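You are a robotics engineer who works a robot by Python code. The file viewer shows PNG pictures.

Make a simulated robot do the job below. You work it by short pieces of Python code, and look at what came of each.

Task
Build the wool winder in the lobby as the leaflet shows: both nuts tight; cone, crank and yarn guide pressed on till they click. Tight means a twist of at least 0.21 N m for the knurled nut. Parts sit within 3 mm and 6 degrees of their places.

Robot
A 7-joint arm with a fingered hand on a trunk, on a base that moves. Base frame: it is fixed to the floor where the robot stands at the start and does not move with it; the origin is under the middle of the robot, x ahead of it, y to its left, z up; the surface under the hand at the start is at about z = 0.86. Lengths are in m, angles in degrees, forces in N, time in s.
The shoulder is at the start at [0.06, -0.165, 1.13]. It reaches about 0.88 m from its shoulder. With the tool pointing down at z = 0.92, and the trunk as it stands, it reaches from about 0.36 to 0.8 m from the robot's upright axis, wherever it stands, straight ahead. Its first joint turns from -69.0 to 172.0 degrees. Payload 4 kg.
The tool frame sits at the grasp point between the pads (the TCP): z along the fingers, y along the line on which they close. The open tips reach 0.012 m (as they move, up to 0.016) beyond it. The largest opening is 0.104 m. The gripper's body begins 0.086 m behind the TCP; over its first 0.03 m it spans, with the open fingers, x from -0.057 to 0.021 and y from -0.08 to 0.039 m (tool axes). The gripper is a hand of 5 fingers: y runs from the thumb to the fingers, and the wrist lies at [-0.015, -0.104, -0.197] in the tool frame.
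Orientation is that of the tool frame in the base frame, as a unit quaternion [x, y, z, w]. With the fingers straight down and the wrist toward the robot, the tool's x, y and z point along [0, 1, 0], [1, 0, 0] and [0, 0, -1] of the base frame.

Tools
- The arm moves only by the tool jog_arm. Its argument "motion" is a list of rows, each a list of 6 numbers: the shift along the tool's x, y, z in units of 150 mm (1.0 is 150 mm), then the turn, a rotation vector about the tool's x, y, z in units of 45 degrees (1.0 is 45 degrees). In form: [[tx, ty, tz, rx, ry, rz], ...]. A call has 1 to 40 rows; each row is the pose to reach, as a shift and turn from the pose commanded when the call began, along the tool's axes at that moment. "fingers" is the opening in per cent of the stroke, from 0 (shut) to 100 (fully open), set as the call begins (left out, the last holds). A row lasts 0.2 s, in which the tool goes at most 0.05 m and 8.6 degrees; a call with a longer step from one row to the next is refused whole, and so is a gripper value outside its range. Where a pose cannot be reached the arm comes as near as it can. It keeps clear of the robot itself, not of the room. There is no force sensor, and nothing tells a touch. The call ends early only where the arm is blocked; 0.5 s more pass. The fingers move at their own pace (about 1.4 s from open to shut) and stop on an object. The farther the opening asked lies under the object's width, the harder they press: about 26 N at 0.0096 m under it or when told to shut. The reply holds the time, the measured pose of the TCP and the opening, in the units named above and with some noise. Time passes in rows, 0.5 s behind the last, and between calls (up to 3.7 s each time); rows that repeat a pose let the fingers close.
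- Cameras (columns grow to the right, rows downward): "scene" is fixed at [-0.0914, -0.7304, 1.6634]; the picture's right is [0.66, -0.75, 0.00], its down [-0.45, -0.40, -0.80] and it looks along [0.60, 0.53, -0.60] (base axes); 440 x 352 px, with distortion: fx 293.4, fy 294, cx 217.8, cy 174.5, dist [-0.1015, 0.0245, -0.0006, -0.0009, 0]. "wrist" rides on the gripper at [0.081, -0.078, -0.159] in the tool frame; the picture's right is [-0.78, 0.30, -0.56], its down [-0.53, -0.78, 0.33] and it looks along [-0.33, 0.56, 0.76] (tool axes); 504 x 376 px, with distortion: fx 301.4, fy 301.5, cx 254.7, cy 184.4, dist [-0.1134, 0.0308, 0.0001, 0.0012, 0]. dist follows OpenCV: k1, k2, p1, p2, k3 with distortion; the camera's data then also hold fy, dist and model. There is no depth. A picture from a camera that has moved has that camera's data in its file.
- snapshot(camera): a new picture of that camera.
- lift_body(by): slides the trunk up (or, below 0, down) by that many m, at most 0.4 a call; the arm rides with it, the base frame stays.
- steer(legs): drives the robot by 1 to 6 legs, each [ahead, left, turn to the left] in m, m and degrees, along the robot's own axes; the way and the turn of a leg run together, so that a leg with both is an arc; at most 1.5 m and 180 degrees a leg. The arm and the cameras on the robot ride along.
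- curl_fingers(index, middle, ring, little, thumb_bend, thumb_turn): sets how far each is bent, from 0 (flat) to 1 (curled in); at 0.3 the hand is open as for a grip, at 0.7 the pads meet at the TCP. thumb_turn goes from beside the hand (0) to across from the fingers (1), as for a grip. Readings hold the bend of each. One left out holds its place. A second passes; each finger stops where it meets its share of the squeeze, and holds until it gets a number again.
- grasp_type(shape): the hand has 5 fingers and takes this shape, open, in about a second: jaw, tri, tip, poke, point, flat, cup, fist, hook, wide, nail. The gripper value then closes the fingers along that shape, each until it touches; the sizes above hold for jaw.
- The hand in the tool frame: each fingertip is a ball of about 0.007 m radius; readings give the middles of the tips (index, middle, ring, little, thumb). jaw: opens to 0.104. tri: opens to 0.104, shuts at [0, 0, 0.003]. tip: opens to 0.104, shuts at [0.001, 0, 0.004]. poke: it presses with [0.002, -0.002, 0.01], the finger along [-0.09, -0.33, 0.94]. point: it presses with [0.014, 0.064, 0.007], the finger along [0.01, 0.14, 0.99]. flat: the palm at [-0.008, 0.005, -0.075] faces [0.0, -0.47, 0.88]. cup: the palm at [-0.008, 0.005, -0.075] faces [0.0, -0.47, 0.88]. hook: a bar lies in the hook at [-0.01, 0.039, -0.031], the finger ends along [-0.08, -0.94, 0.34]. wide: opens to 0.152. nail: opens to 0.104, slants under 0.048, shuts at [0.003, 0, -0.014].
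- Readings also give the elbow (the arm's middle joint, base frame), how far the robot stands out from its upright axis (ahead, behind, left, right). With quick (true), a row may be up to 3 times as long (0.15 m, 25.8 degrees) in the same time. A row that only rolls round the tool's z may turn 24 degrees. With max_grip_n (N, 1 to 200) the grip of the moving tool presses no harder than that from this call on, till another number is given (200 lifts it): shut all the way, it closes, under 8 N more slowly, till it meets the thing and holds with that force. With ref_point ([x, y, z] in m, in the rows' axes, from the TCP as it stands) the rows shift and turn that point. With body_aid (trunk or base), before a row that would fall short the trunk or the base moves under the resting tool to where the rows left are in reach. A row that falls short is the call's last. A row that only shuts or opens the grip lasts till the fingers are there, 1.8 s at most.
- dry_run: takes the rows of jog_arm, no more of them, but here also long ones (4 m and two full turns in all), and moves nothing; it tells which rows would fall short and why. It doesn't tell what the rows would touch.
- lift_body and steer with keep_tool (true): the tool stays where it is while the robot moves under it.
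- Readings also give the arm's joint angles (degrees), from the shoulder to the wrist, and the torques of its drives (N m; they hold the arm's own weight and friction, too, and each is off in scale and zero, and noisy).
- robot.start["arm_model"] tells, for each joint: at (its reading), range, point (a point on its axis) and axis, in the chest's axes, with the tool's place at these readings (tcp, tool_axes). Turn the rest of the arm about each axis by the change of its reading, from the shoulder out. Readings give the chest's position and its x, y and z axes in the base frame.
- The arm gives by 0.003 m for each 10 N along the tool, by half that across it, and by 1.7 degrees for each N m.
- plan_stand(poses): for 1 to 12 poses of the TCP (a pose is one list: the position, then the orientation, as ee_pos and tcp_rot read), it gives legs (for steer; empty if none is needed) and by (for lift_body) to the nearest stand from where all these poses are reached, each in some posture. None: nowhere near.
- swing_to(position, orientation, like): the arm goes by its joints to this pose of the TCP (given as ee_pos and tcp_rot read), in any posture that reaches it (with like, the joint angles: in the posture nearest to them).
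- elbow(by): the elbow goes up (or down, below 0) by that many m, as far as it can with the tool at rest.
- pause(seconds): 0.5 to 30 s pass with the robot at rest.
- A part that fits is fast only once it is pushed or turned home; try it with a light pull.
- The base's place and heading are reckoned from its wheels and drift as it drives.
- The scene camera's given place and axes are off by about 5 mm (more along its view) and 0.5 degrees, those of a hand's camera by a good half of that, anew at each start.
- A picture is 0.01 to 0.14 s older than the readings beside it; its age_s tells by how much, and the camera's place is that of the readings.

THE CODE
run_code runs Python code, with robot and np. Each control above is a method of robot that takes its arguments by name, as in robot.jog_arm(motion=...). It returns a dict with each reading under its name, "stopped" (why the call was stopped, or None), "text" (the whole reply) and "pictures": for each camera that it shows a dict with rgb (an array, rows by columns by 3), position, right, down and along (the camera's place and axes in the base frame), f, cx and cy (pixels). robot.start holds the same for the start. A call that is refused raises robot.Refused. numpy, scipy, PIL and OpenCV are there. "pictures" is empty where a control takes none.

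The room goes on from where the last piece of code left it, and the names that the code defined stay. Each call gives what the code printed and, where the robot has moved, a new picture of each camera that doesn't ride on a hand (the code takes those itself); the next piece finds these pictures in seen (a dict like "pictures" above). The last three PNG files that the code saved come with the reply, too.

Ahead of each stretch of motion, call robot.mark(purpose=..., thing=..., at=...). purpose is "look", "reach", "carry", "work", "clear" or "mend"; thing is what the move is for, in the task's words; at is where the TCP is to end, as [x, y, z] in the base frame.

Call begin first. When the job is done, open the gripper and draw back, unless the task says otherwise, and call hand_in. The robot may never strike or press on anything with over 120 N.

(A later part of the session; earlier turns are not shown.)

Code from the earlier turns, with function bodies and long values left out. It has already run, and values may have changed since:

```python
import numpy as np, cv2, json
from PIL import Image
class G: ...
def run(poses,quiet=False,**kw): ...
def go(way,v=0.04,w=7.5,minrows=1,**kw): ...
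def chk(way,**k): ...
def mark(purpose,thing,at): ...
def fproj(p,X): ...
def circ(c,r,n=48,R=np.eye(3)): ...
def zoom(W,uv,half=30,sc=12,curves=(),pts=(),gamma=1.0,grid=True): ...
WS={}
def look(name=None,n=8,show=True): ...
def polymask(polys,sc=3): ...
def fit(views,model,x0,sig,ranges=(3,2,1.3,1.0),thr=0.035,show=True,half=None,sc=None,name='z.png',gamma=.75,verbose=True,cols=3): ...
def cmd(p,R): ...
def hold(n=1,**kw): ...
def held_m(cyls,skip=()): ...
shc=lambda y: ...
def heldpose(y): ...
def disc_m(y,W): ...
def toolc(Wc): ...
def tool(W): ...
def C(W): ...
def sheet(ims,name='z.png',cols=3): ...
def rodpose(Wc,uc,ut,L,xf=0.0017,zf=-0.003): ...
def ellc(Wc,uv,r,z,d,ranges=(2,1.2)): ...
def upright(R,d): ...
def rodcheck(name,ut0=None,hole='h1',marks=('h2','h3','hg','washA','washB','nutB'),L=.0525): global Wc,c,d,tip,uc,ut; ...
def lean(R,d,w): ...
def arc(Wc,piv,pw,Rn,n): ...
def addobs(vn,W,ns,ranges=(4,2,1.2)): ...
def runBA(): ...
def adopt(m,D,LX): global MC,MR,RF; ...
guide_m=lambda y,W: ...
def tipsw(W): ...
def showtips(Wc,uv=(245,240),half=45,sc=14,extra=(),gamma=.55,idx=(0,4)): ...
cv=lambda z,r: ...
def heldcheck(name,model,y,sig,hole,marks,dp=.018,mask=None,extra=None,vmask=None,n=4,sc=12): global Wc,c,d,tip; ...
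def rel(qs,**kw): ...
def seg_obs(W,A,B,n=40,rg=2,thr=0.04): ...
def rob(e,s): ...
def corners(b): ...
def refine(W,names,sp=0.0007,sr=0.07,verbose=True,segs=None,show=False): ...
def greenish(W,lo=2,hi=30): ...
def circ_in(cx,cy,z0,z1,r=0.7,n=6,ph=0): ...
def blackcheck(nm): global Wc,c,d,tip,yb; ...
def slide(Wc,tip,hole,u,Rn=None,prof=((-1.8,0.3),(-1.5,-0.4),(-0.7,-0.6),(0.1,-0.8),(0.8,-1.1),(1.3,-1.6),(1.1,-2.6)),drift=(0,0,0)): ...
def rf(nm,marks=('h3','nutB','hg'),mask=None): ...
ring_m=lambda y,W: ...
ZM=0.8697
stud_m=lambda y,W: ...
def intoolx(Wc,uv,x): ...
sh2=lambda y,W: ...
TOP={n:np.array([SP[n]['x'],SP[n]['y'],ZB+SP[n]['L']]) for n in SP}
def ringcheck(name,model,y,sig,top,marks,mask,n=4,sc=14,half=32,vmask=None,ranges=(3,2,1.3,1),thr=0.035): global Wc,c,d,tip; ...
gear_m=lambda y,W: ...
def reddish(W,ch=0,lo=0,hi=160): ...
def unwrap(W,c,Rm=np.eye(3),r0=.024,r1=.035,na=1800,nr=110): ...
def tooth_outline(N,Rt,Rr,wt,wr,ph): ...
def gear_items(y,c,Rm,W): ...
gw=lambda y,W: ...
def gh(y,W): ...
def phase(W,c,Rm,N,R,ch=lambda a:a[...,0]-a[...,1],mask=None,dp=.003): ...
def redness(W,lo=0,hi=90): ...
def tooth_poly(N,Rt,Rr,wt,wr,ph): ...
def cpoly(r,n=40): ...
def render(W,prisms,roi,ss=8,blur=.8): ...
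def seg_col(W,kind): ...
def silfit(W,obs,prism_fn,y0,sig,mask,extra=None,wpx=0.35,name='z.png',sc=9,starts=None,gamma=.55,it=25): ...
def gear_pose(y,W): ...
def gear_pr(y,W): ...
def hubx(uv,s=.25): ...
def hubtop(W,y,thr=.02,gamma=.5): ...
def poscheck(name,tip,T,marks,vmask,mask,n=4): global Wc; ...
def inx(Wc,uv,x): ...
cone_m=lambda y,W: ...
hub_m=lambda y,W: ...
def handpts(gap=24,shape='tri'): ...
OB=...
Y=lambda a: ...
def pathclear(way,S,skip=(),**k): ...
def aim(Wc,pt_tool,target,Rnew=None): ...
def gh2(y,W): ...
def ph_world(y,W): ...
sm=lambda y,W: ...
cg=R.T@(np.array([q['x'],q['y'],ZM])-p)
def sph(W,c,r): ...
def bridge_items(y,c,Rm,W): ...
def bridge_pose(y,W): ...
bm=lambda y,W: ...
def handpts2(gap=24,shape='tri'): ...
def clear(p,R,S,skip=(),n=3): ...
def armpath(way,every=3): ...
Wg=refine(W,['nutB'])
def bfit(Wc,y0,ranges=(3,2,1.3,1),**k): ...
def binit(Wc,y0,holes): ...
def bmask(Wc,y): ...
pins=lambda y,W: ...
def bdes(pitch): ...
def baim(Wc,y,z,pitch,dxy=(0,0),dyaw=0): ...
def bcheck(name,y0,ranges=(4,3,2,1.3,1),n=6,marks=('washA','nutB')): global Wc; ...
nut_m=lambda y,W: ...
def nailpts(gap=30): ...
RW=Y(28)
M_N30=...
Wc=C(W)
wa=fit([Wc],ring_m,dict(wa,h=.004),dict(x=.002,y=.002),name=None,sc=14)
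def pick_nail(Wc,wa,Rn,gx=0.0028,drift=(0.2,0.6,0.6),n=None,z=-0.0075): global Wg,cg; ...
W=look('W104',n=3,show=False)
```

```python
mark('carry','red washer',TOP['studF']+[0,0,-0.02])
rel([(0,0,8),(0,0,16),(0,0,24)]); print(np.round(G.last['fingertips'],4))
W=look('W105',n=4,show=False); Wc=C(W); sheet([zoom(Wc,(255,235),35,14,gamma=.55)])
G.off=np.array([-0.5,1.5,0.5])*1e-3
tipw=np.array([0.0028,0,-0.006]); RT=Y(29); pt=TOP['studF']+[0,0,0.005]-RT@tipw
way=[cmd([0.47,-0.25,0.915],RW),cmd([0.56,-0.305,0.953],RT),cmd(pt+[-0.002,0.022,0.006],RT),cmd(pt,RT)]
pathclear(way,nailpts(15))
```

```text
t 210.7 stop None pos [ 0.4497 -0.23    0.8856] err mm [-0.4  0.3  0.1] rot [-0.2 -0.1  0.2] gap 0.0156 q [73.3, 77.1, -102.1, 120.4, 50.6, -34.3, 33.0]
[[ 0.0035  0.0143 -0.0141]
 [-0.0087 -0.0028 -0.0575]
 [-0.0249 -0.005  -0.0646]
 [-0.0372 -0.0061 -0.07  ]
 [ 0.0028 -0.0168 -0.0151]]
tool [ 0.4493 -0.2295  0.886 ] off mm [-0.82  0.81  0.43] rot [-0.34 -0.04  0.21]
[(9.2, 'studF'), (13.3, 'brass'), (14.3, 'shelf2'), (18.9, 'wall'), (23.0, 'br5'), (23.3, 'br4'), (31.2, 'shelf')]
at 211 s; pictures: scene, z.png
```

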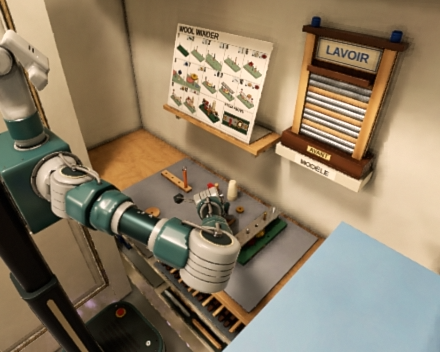

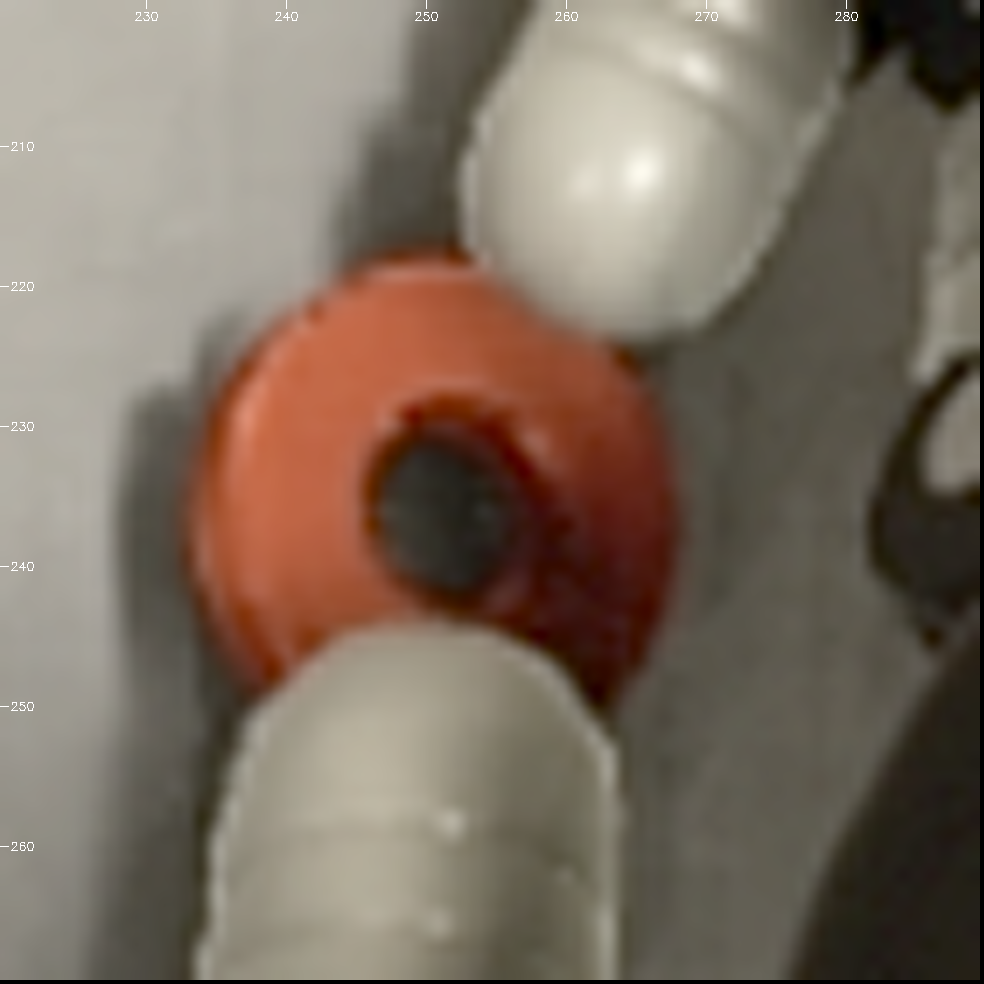

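```python
M_N15=polymask([[(755,650),(765,610),(800,560),(850,470),(900,408),(985,386),(1070,378),(1512,700),(1512,1128),(1190,1128),(1075,895),(950,985),(880,1016),(760,970),(672,940),(662,890),(700,830),(702,770),(720,742),(755,731),(785,745),(795,775),(797,850),(818,850),(830,795),(865,738),(843,715),(850,675),(860,640),(870,590),(835,635),(808,674),(778,672)]])
Wc['mask']=M_N15; p,R=tool(Wc)
hwz=held_m(lambda y:[(y['r'],0,y['r'],y['h'],y['ri'])])
SGW=dict(x=.001,y=.001,z=.0007,a=.1,b=.2)
yw=fit([Wc],hwz,dict(x=.003,y=0,z=-.0055,a=0,b=.25,r=.011,h=.0038,ri=.0048),SGW,sc=16,thr=.02,gamma=.55)
c,d=heldpose(yw); print(c,d,R@d)
```

```text
x=3.22(0.28) y=0.28(0.34) z=-5.45(0.54) a=-56.62(30.61) b=84.92(20.67) n [92] rms 0.36
[ 0.0032  0.0003 -0.0054] [-0.0848  0.0565  0.9948] [ 0.0875 -0.0491 -0.995 ]
at 211 s; pictures: z.png
```

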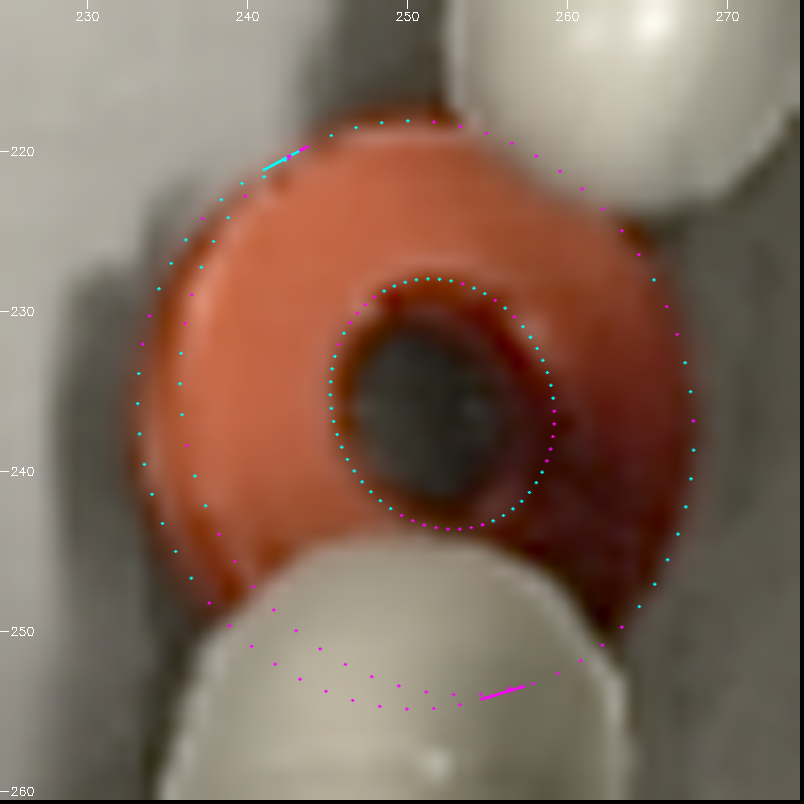

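```python
print(yw, SGW, tipw, RT)
print({k:(v if not hasattr(v,'shape') else v.shape) for k,v in OB.items()})
W=look('wA_h2',n=6)
```

```text
{'x': np.float64(0.0032166971783091263), 'y': np.float64(0.0002832434482512722), 'z': np.float64(-0.005449998027035403), 'a': np.float64(-0.056621882208488905), 'b': np.float64(0.08491858844685898), 'r': 0.011, 'h': 0.0038, 'ri': 0.0048} {'x': 0.001, 'y': 0.001, 'z': 0.0007, 'a': 0.1, 'b': 0.2} [ 0.0028  0.     -0.006 ] [[-0.4848  0.8746  0.    ]
 [ 0.8746  0.4848  0.    ]
 [ 0.      0.     -1.    ]]
{'knob': ((0.5872, -0.1217), 0.008, 0.924), 'crankhub': ((0.5905, -0.0856), 0.0125, 0.903), 'crankmid': ((0.589, -0.104), 0.011, 0.903), 'crankend': ((0.587, -0.121), 0.012, 0.903), 'guide': ((0.5257, -0.0088), 0.0065, 0.967), 'guidering': ((0.5257, -0.0088), 0.013, 0.989), 'cone': ((0.6134, -0.186), 0.0145, 0.9535), 'studN': ((0.4095, -0.3702), 0.004, 0.945), 'studF': ((0.6057, -0.382), 0.004, 0.945), 'steel': ((0.463, -0.3732), 0.004, 0.9457), 'black': ((0.5072, -0.3759), 0.004, 0.929), 'brass': ((0.5518, -0.3789), 0.004, 0.9595), 'rack': ((0.5312, 0.0812), 0.022, 0.884), 'cone2': ((0.6134, -0.186), 0.017, 0.935), 'cone3': ((0.6134, -0.186), 0.02, 0.912), 'br0': ((np.float64(0.4124), np.float64(-0.37010000000000004)), 0.026, 0.927), 'br1': ((np.float64(0.45039999999999997), np.float64(-0.37238000000000004)), 0.026, 0.927), 'br2': ((np.float64(0.48839999999999995), np.float64(-0.37466000000000005)), 0.026, 0.927), 'br3': ((np.float64(0.5264), np.float64(-0.37694)), 0.026, 0.927), 'br4': ((np.float64(0.5644), np.float64(-0.37922)), 0.026, 0.927), 'br5': ((np.float64(0.6023999999999999), np.float64(-0.3815)), 0.026, 0.927)}
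tool [ 0.4493 -0.2295  0.886 ] off mm [-0.82  0.81  0.43] rot [-0.34 -0.04  0.21]
at 211 s; pictures: w.png
```

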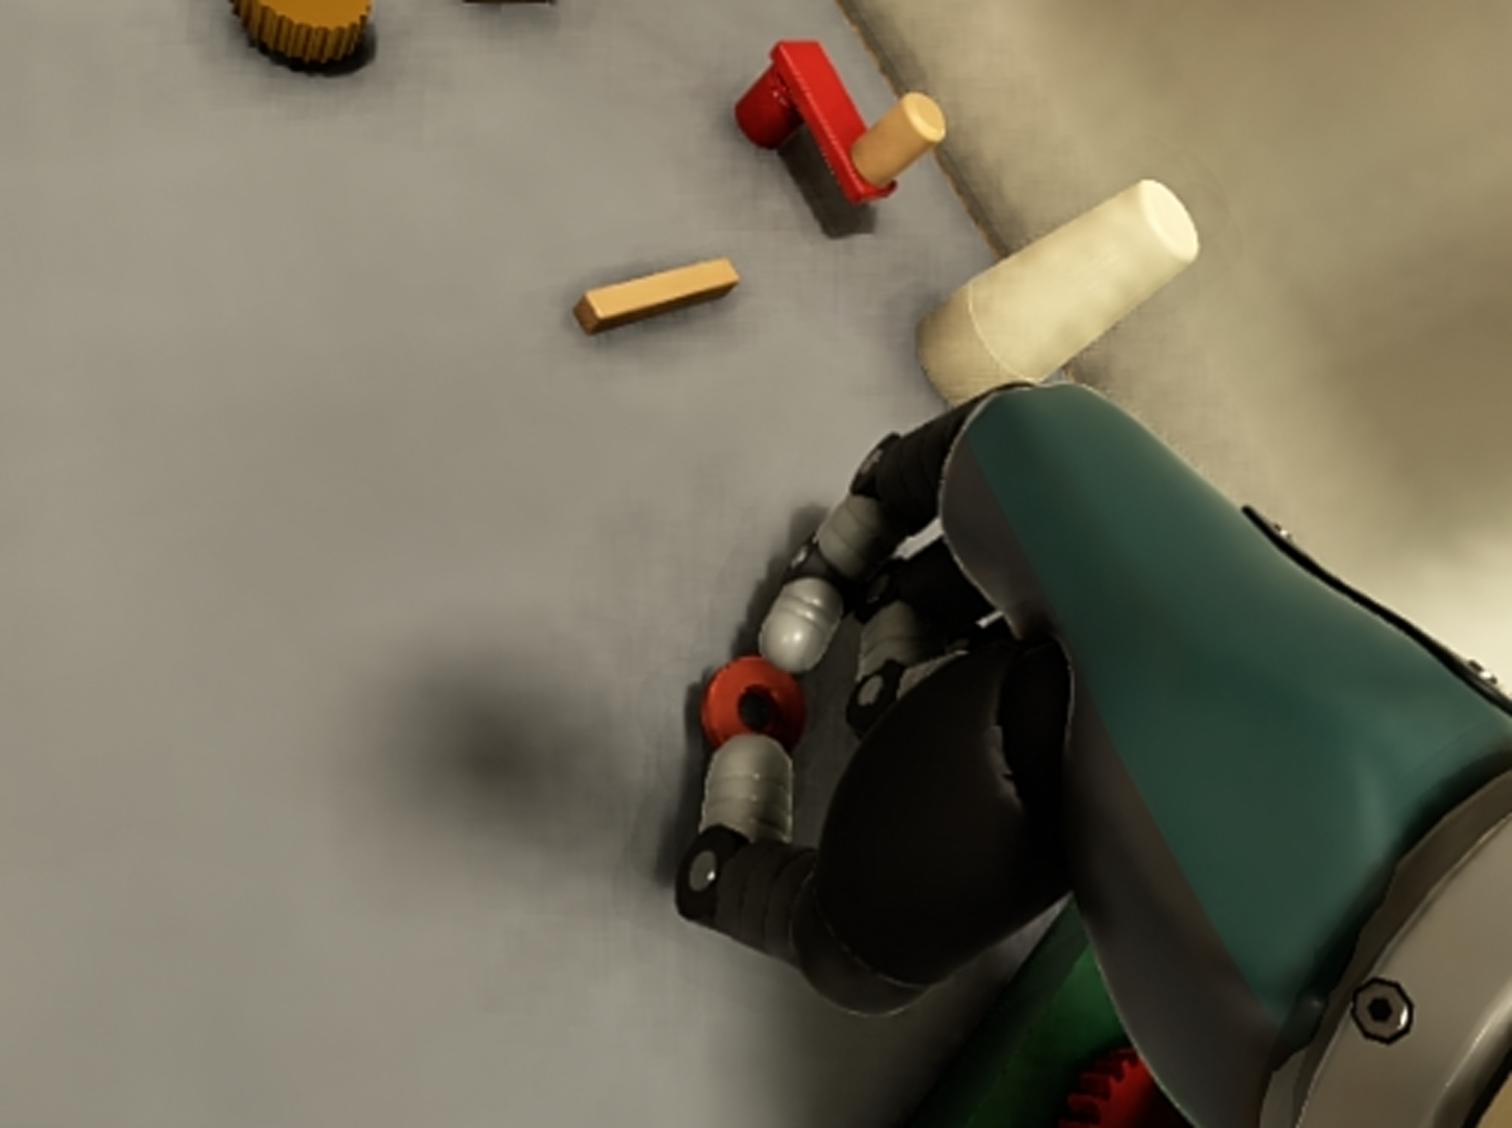

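```python
mark('carry','red washer',(0.607,-0.385,0.926))
go(way,v=0.04)
```

```text
t 212.7 stop None pos [ 0.6065 -0.3835  0.9459] err mm [-0.7  2.1  1.4] rot [-0.2 -0.1  0.1] gap 0.0152 q [81.1, 67.2, -94.3, 75.7, 107.2, -43.0, -29.6]
at 213 s; pictures: scene
```

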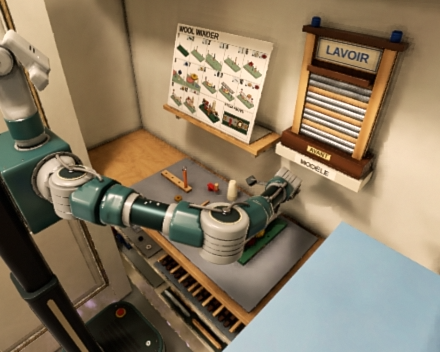

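```python
W=look('wA_f1',n=8)
Wc=C(W); p,R=tool(Wc)
print(fproj(Wc,TOP['studF']), fproj(Wc,p+R@heldpose(yw)[0]))
```

```text
tool [ 0.6059 -0.3841  0.9451] off mm [-1.26  1.58  0.58] rot [-0.18 -0.12 -0.03]
[[246.6913 238.4832]] [[249.3702 236.8822]]
at 213 s; pictures: w.png
```

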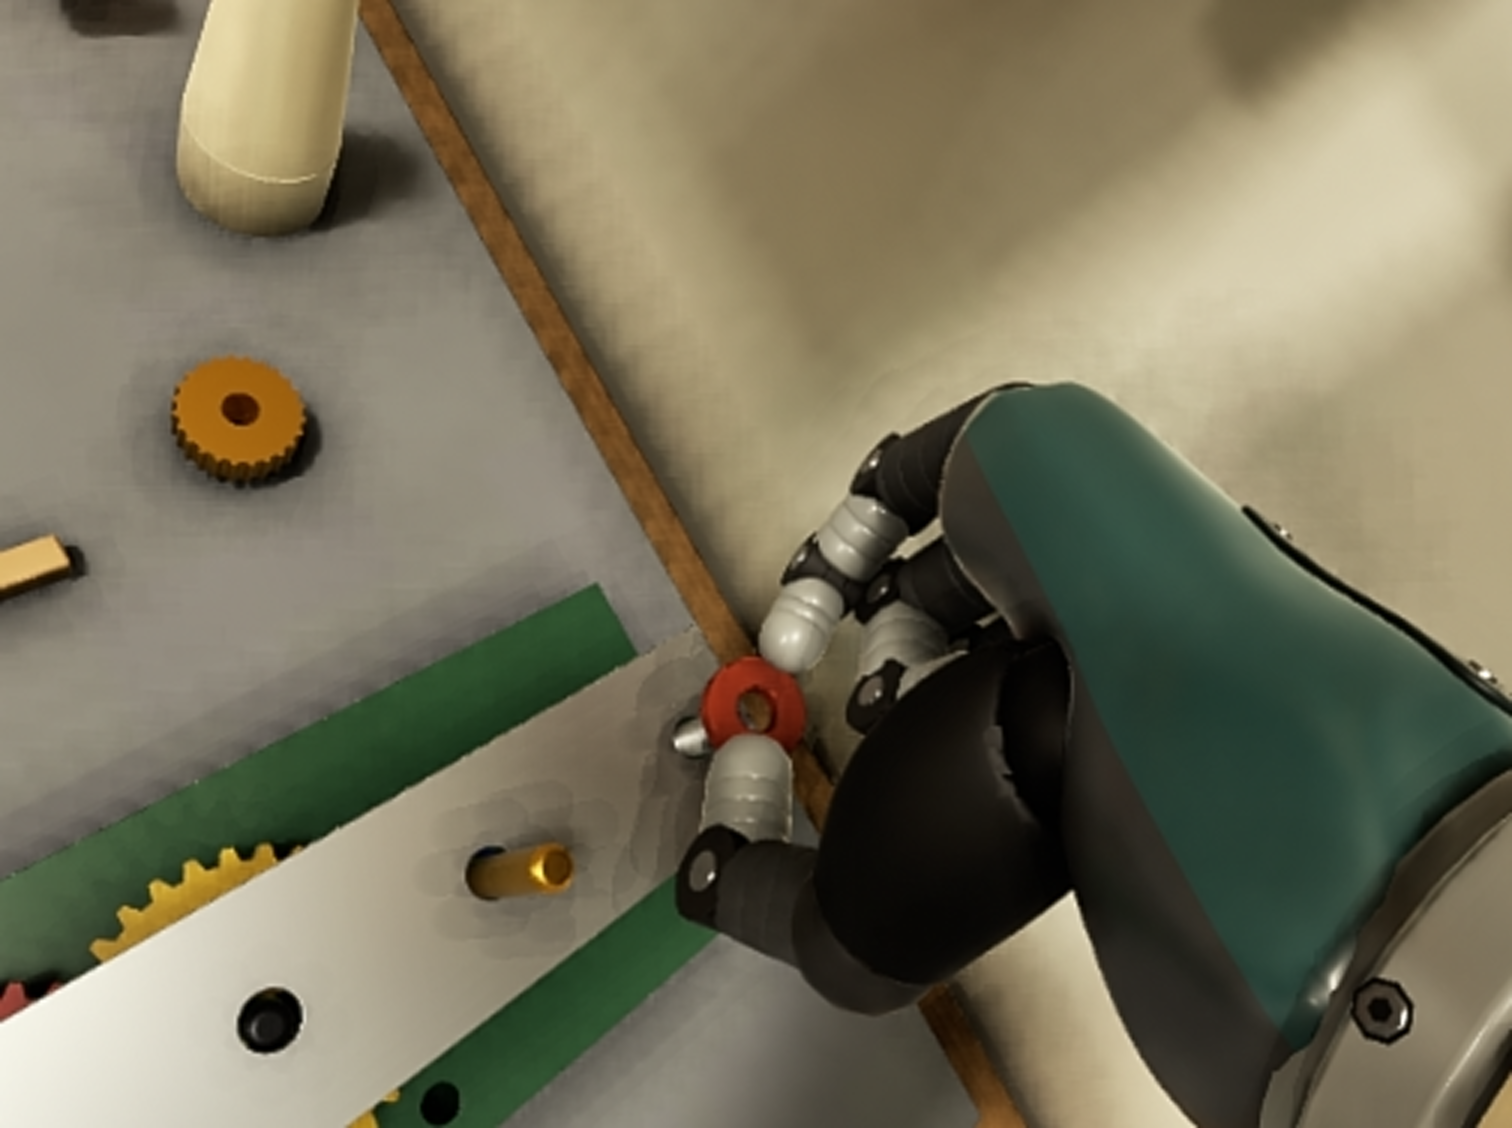

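```python
W=WS['wA_f1']
handpoly=[[(690,660),(760,640),(780,560),(880,430),(1000,380),(1090,380),(1512,680),(1512,1128),(1170,1128),(1070,900),(900,1020),(680,920),(690,760)]]
bridgepoly=[[(0,1020),(700,620),(800,760),(330,1128),(0,1128)]]
W['mask']=polymask(handpoly+bridgepoly)
Wc=refine(W,['nutB','hg'])
Wc['mask']=M_N15
p,R=tool(Wc); print(p, (p-G.p)*1e3)
y=fit([Wc],hwz,yw,SGW,sc=14)
print(y)
im=zoom(Wc,(200,280),70,9,[circ(TOP['brass'],.003),circ(TOP['black'],.003),circ(TOP['studF'],.004),circ([*TOP['studF'][:2],.927],.004),circ([*TOP['brass'][:2],.927],.004)])
Image.fromarray(im).save('a.png')
```

```text
refine d [ 1.56  0.09  0.17  0.02 -0.04  0.05] sd [0.26 0.26 0.18] {'nutB': [0.1, -0.1], 'hg': [0.4, 0.2]} [(20, -0.02), (7, 0.01), (10, 0.07)]
[ 0.6076 -0.3839  0.9453] [0.4492 1.7939 0.8273]
x=3.41(0.32) y=-0.23(0.36) z=-5.46(0.58) a=-37.51(34.98) b=81.48(24.69) n [76] rms 0.4
{'x': np.float64(0.0034072228089696258), 'y': np.float64(-0.00022727975686934036), 'z': np.float64(-0.005460042537404627), 'a': np.float64(-0.037514719296279336), 'b': np.float64(0.08148485383424385), 'r': 0.011, 'h': 0.0038, 'ri': 0.0048}
at 213 s; pictures: z.png, a.png
```

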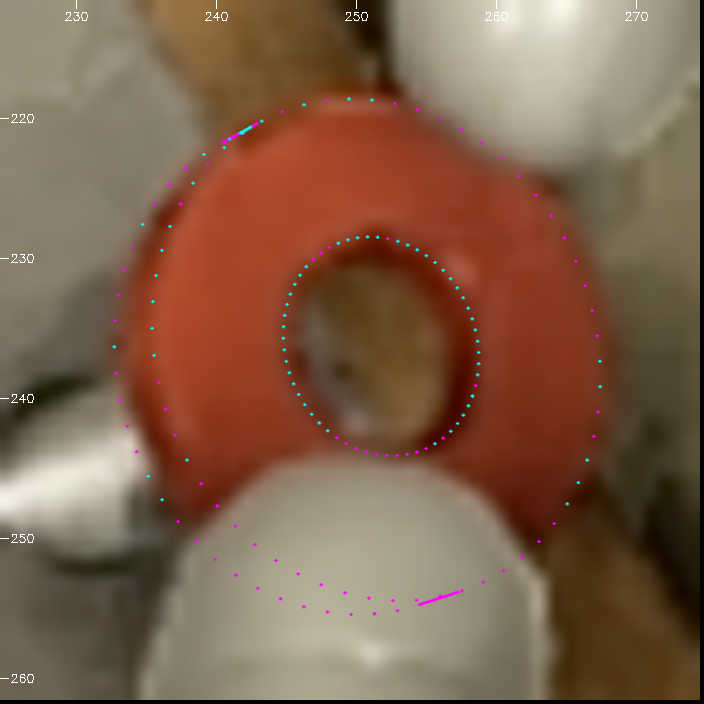

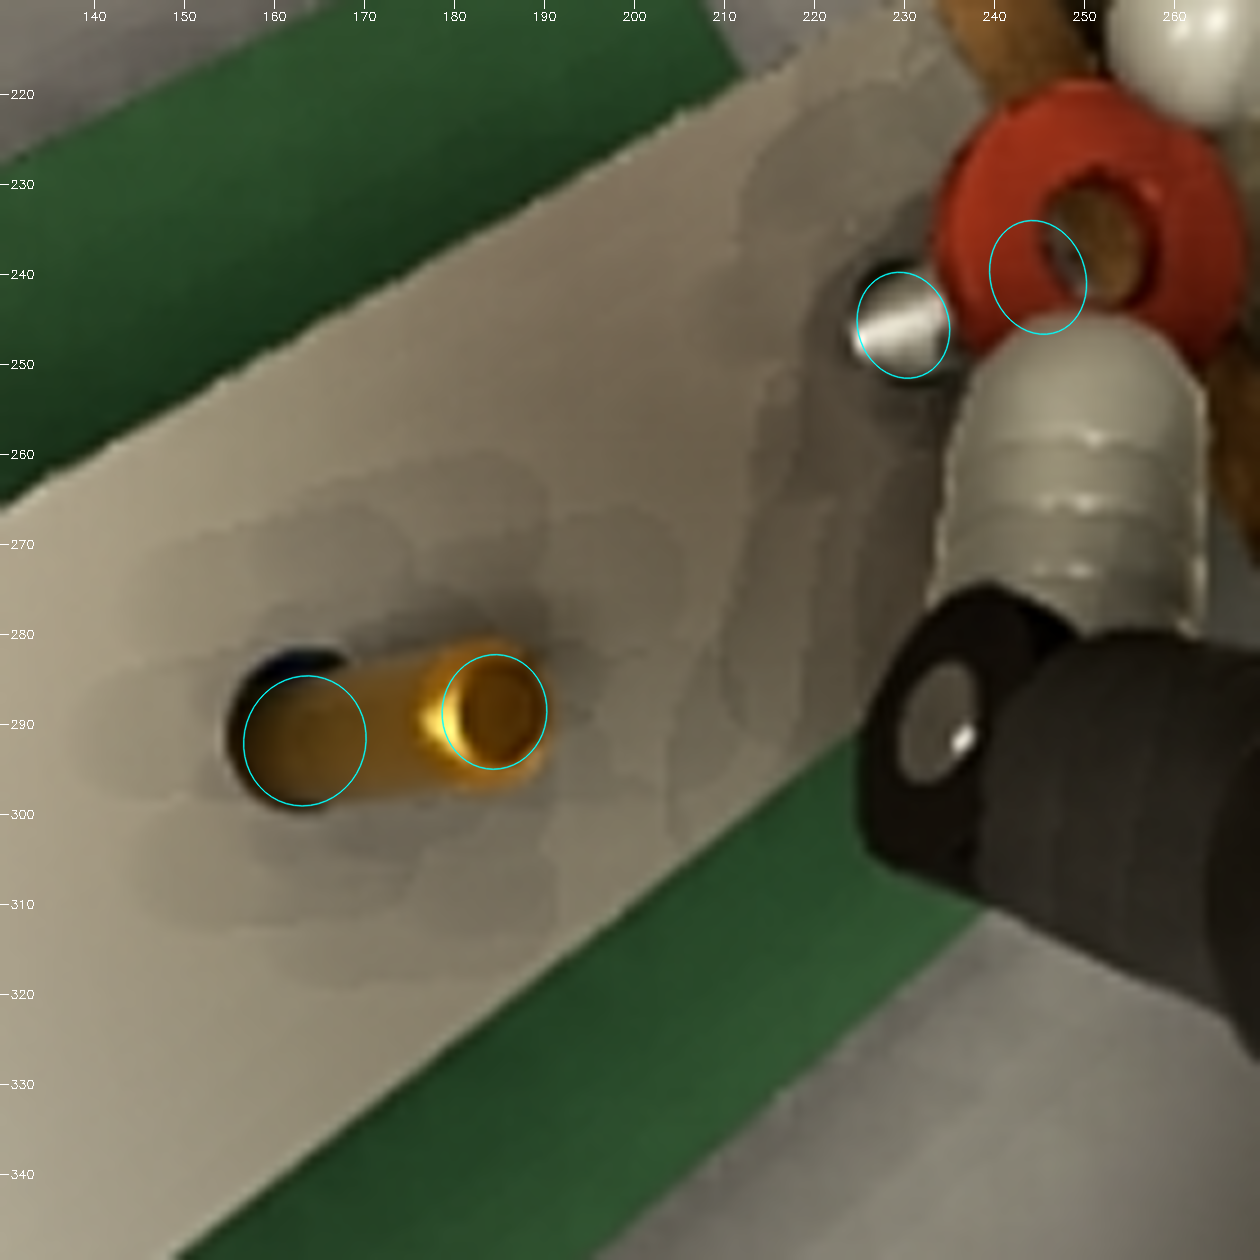

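```python
yw=y; cw,dw=heldpose(yw); T=np.array(TOP['studF'])
p,R=tool(Wc); print('tip-T',(p+R@cw-T)*1e3)
ws=[aim(Wc,cw,T+np.array([0,0,z])*1e-3) for z in (2.2,0.6,-1.2,-3.0)]
pathclear(ws,nailpts(15),skip=('studF',))
run(ws)
vm=W['mask']
Wc=poscheck('wA_f2',cw,T,['nutB','hg'],vm,M_N15,n=6)
y=fit([Wc],hwz,yw,SGW,sc=14)
im=zoom(Wc,(245,240),40,14,[circ(TOP['studF'],.004),circ([*TOP['studF'][:2],.927],.004)],gamma=.7)
Image.fromarray(im).save('a.png')
```

```text
tip-T [0.4439 0.7202 4.7804]
[(15.3, 'br5'), (15.6, 'br4'), (16.7, 'shelf2'), (17.2, 'brass'), (20.1, 'wall'), (34.6, 'br3')]
t 213.7 stop None pos [ 0.6052 -0.3859  0.9375] err mm [-1.5  0.5  0.8] rot [-0.1 -0.2 -0.2] gap 0.0152 q [80.1, 67.1, -94.2, 75.3, 107.5, -42.2, -30.2]
tool [ 0.606  -0.3854  0.939 ] off mm [-0.67  0.98  2.29] rot [-0.26 -0.16  0.03]
refine d [ 0.58  0.06 -1.15  0.02  0.02 -0.01] sd [0.25 0.25 0.18] {'nutB': [0.2, -0.1], 'hg': [0.1, 0.2]} [(23, -0.03), (7, 0.09), (8, 0.11)]
p [ 606.57 -385.29  937.82] off [-0.14  1.08  1.1 ] tip-T [-0.59 -0.71 -2.74]
x=3.46(0.29) y=-0.30(0.35) z=-5.64(0.57) a=-37.66(32.28) b=81.18(21.48) n [95] rms 0.39
at 214 s; pictures: scene, z.png, a.png
```

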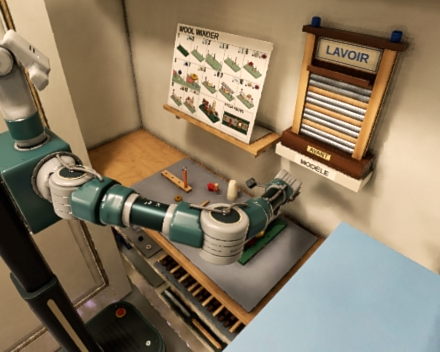

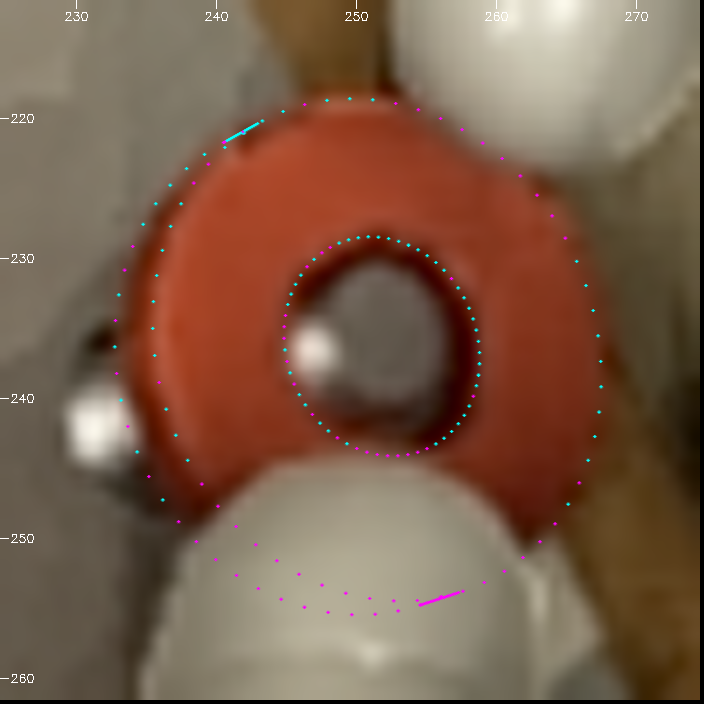

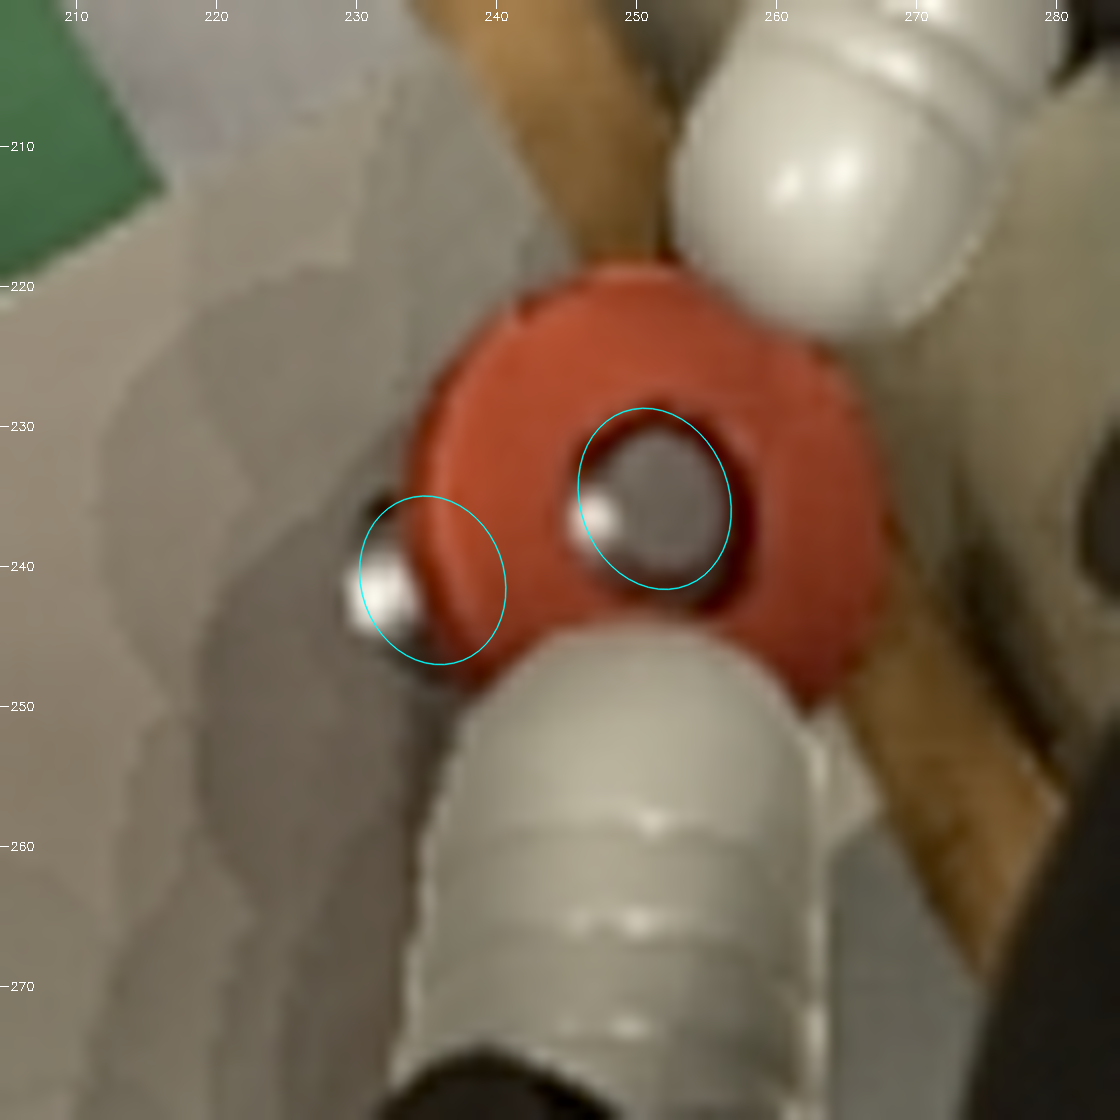

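```python
yw=y; cw,dw=heldpose(yw)
S=nailpts(15)
tgt=T+np.array([-0.0002,-0.0003,0]); tgt[2]=0.9290
pe,Re=aim(Wc,cw,tgt)
print(clear(pe+G.off,Re,S,n=5))
go([(pe,Re)],v=0.005)
W=look('wA_f3',n=4,show=False); Wc=C(W); Wc['mask']=M_N15
y=fit([Wc],hwz,yw,SGW,sc=14)
im=zoom(Wc,(245,240),45,12,[circ(TOP['studF'],.004)],gamma=.7)
Image.fromarray(im).save('a.png')
```

```text
[(2.6, 'br5'), (2.8, 'studF'), (3.5, 'br4'), (17.6, 'brass'), (19.0, 'wall')]
t 215.0 stop None pos [ 0.6067 -0.3859  0.9233] err mm [-0.5  0.1  1. ] rot [-0.1 -0.2 -0.2] gap 0.0152 q [81.4, 66.2, -98.3, 74.3, 110.1, -39.8, -31.9]
tool [ 0.6076 -0.3843  0.9222] off mm [ 0.42  1.69 -0.12] rot [-0.34 -0.22 -0.11]
x=2.63(0.28) y=-0.14(0.37) z=-6.10(0.58) a=-31.91(37.86) b=206.46(25.72) n [74] rms 0.37
at 215 s; pictures: scene, z.png, a.png
```

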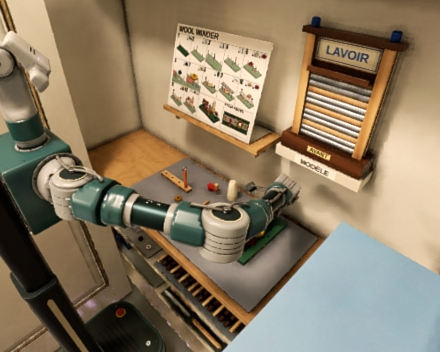

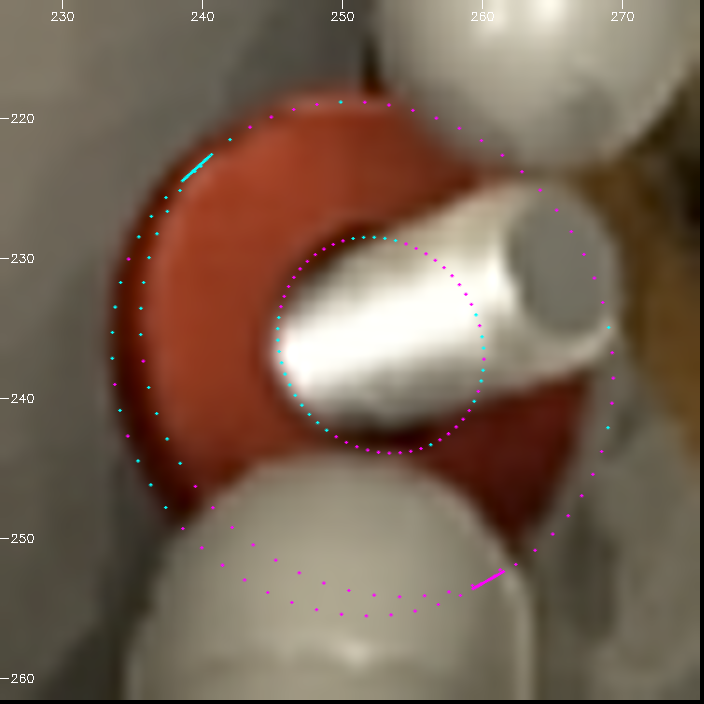

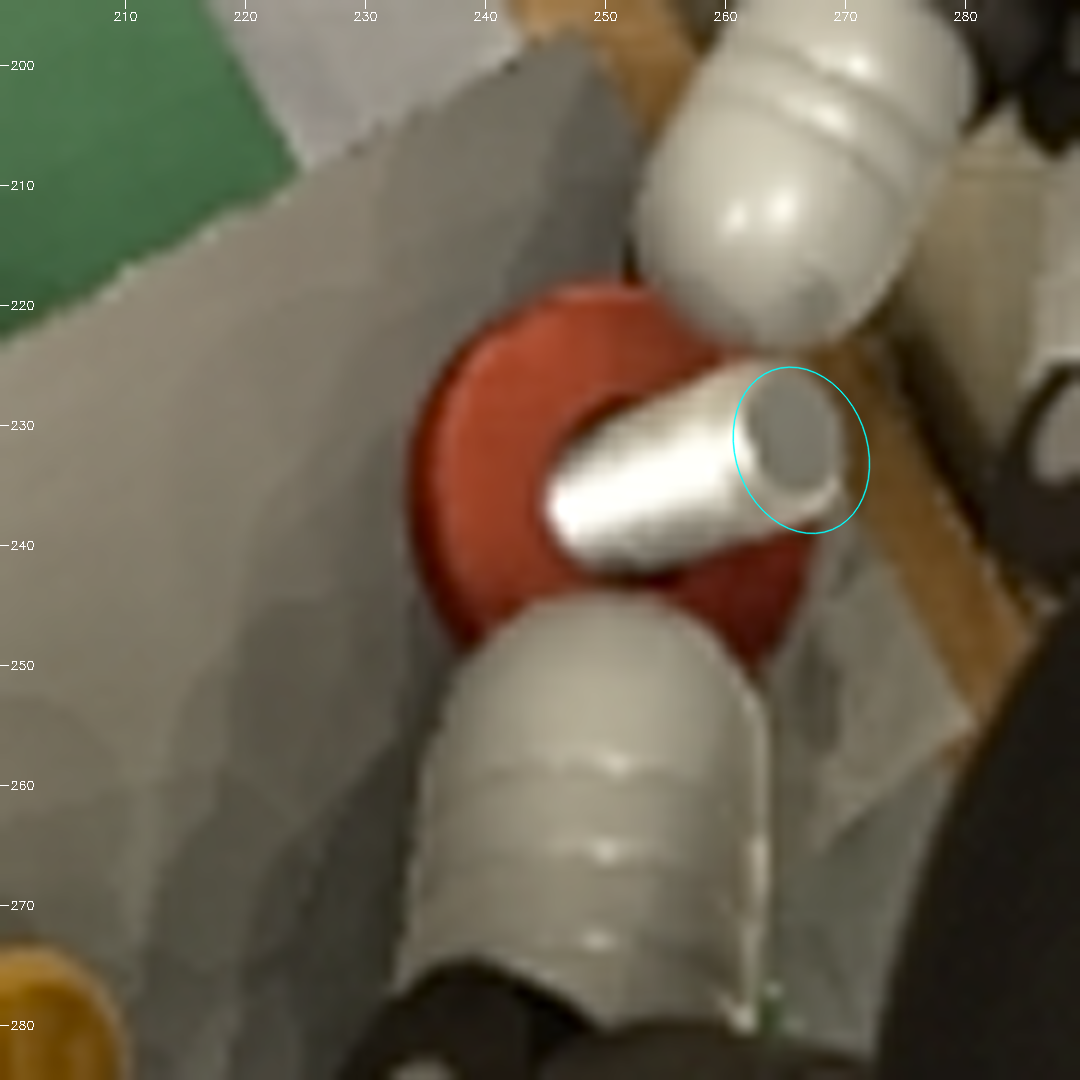

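```python
mark('clear','red washer',(0.607,-0.385,0.950))
p0=G.p.copy()
wB=np.array([0.4962,-0.255,ZM])
RB=Y(-3.7)
preB=wB-RB@np.array([0.0028,0,-0.0075]); preB[2]+=0.022
off=np.array([-0.0006,0.0014,0.0006])
way=[(p0+[0,0,0.027],G.R),(np.array([0.585,-0.335,0.958]),G.rfix.T@Y(21)),(np.array([0.525,-0.275,0.925]),G.rfix.T@Y(3)),(preB-off,G.rfix.T@RB)]
pathclear(way,nailpts(30))
chk(way)
```

```text
[(5.7, 'br5'), (5.8, 'br4'), (9.5, 'studF'), (10.8, 'brass'), (13.1, 'shelf2'), (18.0, 'wall'), (28.3, 'shelf')]
7 every row is in reach
at 215 s; pictures: scene
```

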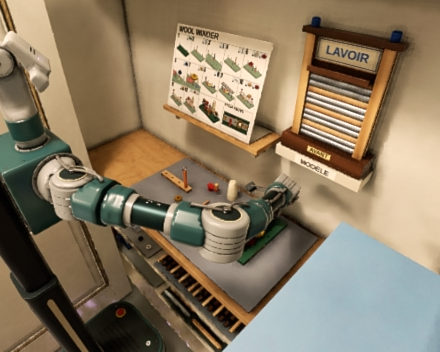

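```python
rel([(0,0,0)]*4+[(0,0,4),(0,0,15),(0,0,28)],fingers=27)
W=look('wA_f4',n=4,show=False)
Image.fromarray(zoom(C(W),(225,250),55,10,gamma=.7)).save('a.png')
mark('reach','red washer',wB+[0,0,-0.0065])
go(way[1:],v=0.04)
```

```text
t 217.6 stop None pos [ 0.6067 -0.3856  0.951 ] err mm [-0.5  0.4  0.7] rot [-0.2 -0.2 -0.2] gap 0.0274 q [84.2, 67.6, -97.1, 76.2, 108.2, -43.2, -29.5]
tool [ 0.6054 -0.3859  0.9523] off mm [-1.81  0.04  2.03] rot [-0.37 -0.18  0.01]
t 219.4 stop None pos [ 0.497  -0.2581  0.8847] err mm [0.4 1.1 1.1] rot [-0.1 -0.2  0.1] gap 0.0274 q [78.1, 70.6, -105.6, 117.5, 34.3, -51.8, 74.4]
at 219 s; pictures: scene, a.png
```

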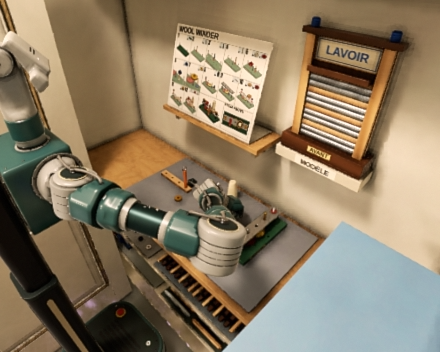

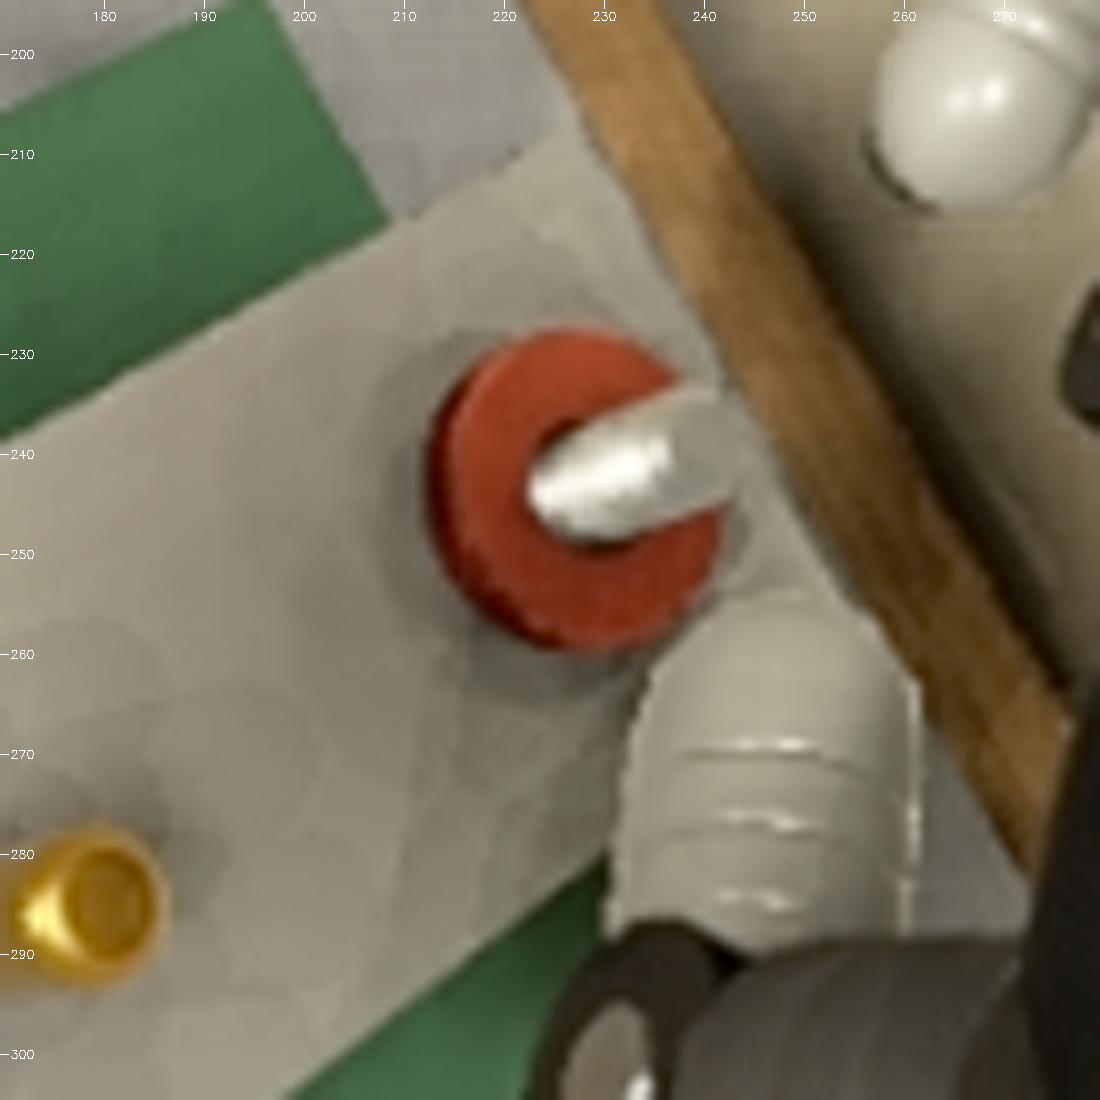

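```python
W=look('wB_1',n=8)
Wc=C(W); Wc['mask']=M_N30
print(wa)
wb=fit([Wc],ring_m,dict(wa,x=wB[0],y=wB[1]),dict(x=.002,y=.002),sc=14)
```

```text
tool [ 0.4961 -0.2582  0.8847] off mm [-0.49  1.02  1.13] rot [-0.29 -0.08  0.09]
{'x': np.float64(0.4482503286258187), 'y': np.float64(-0.22646133031476004), 'z': 0.8697, 'r': np.float64(0.011014181818928458), 'h': 0.004, 'ri': np.float64(0.004781008864509346)}
x=496.33(0.07) y=-255.69(0.06) n [113] rms 0.4
at 219 s; pictures: w.png, z.png
```

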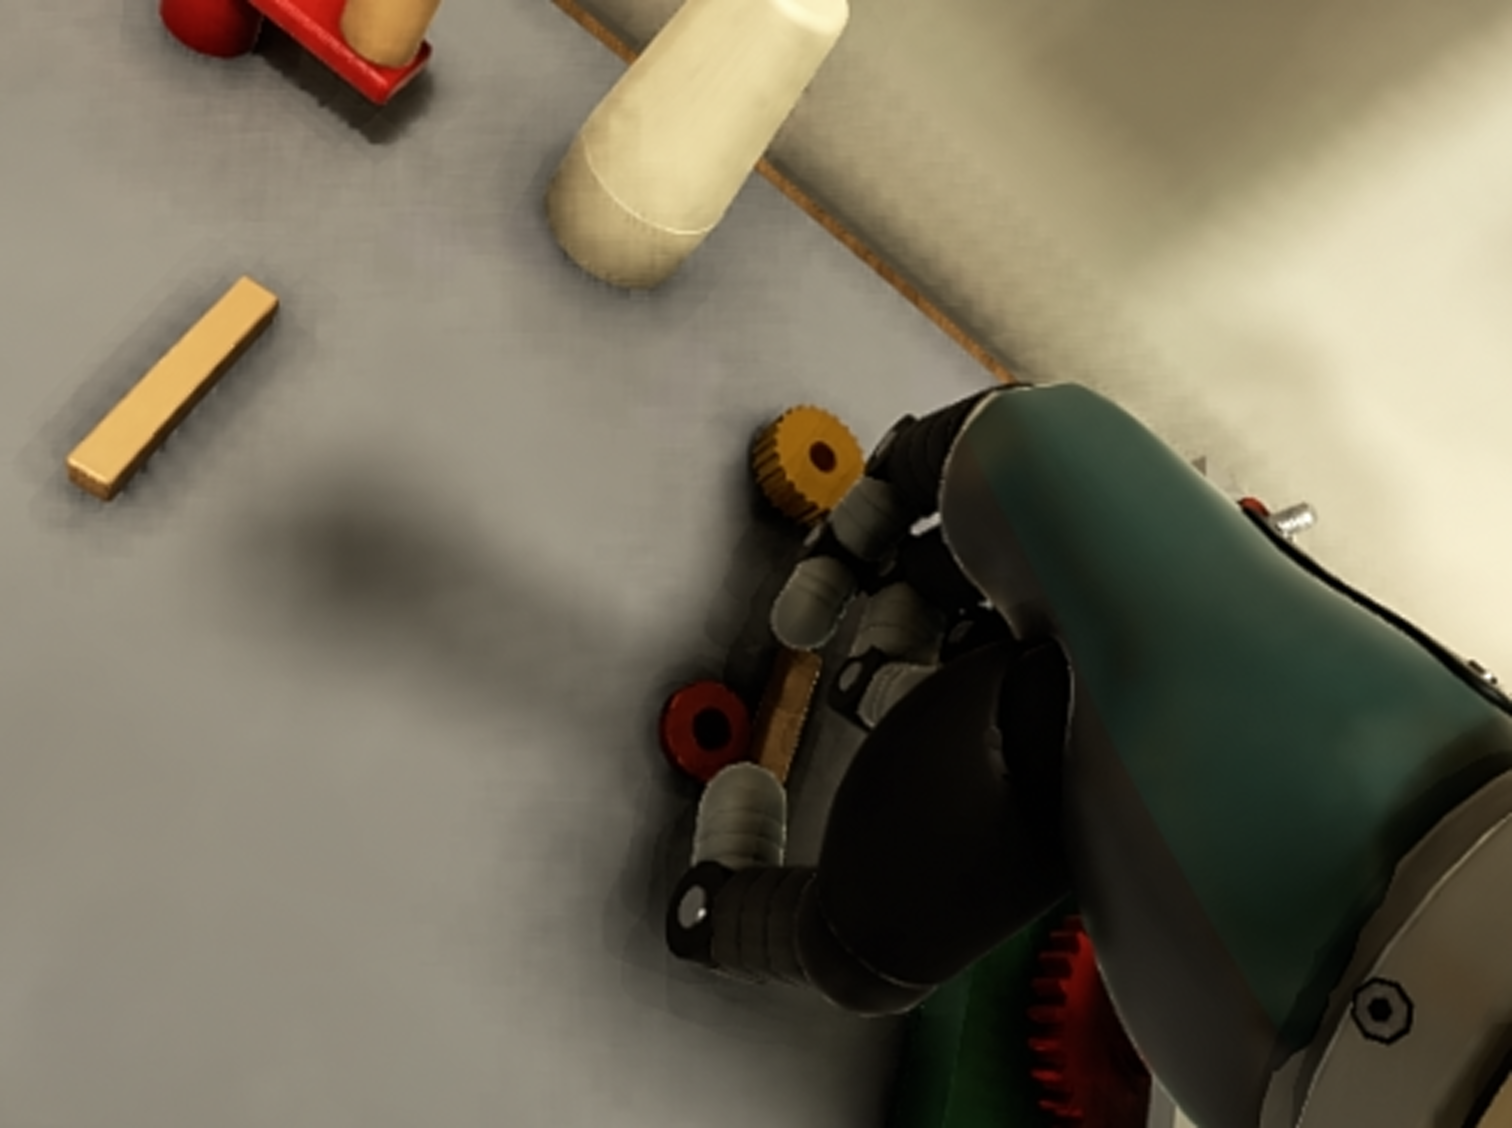

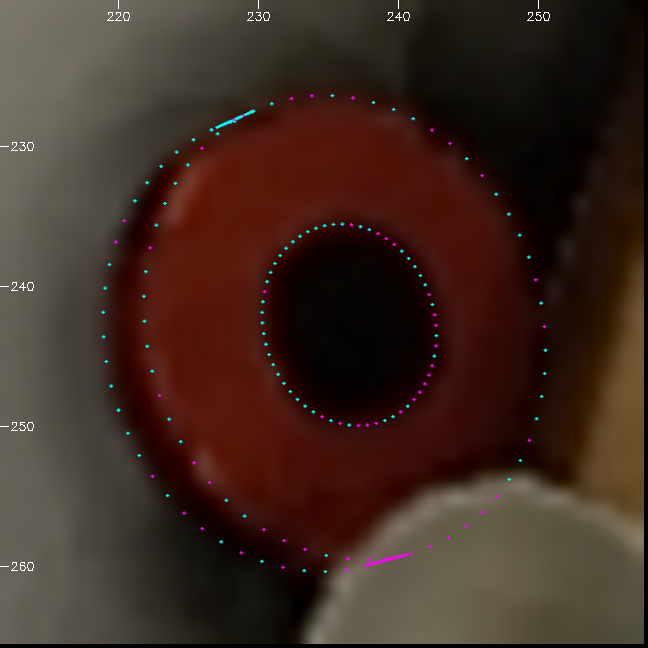

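```python
im=zoom(Wc,(252,238),35,16,gamma=.45); Image.fromarray(im).save('a.png')
print(np.round((np.array(G.last['fingertips'])-tool(Wc)[0])@tool(Wc)[1]*1e3,1))
```

```text
[[ 251.1 -511.5  896.8]
 [ 225.5 -521.5  930.6]
 [ 221.6 -536.6  939.9]
 [ 219.7 -548.   945.7]
 [ 208.3 -508.6  898.4]]
at 219 s; pictures: a.png
```

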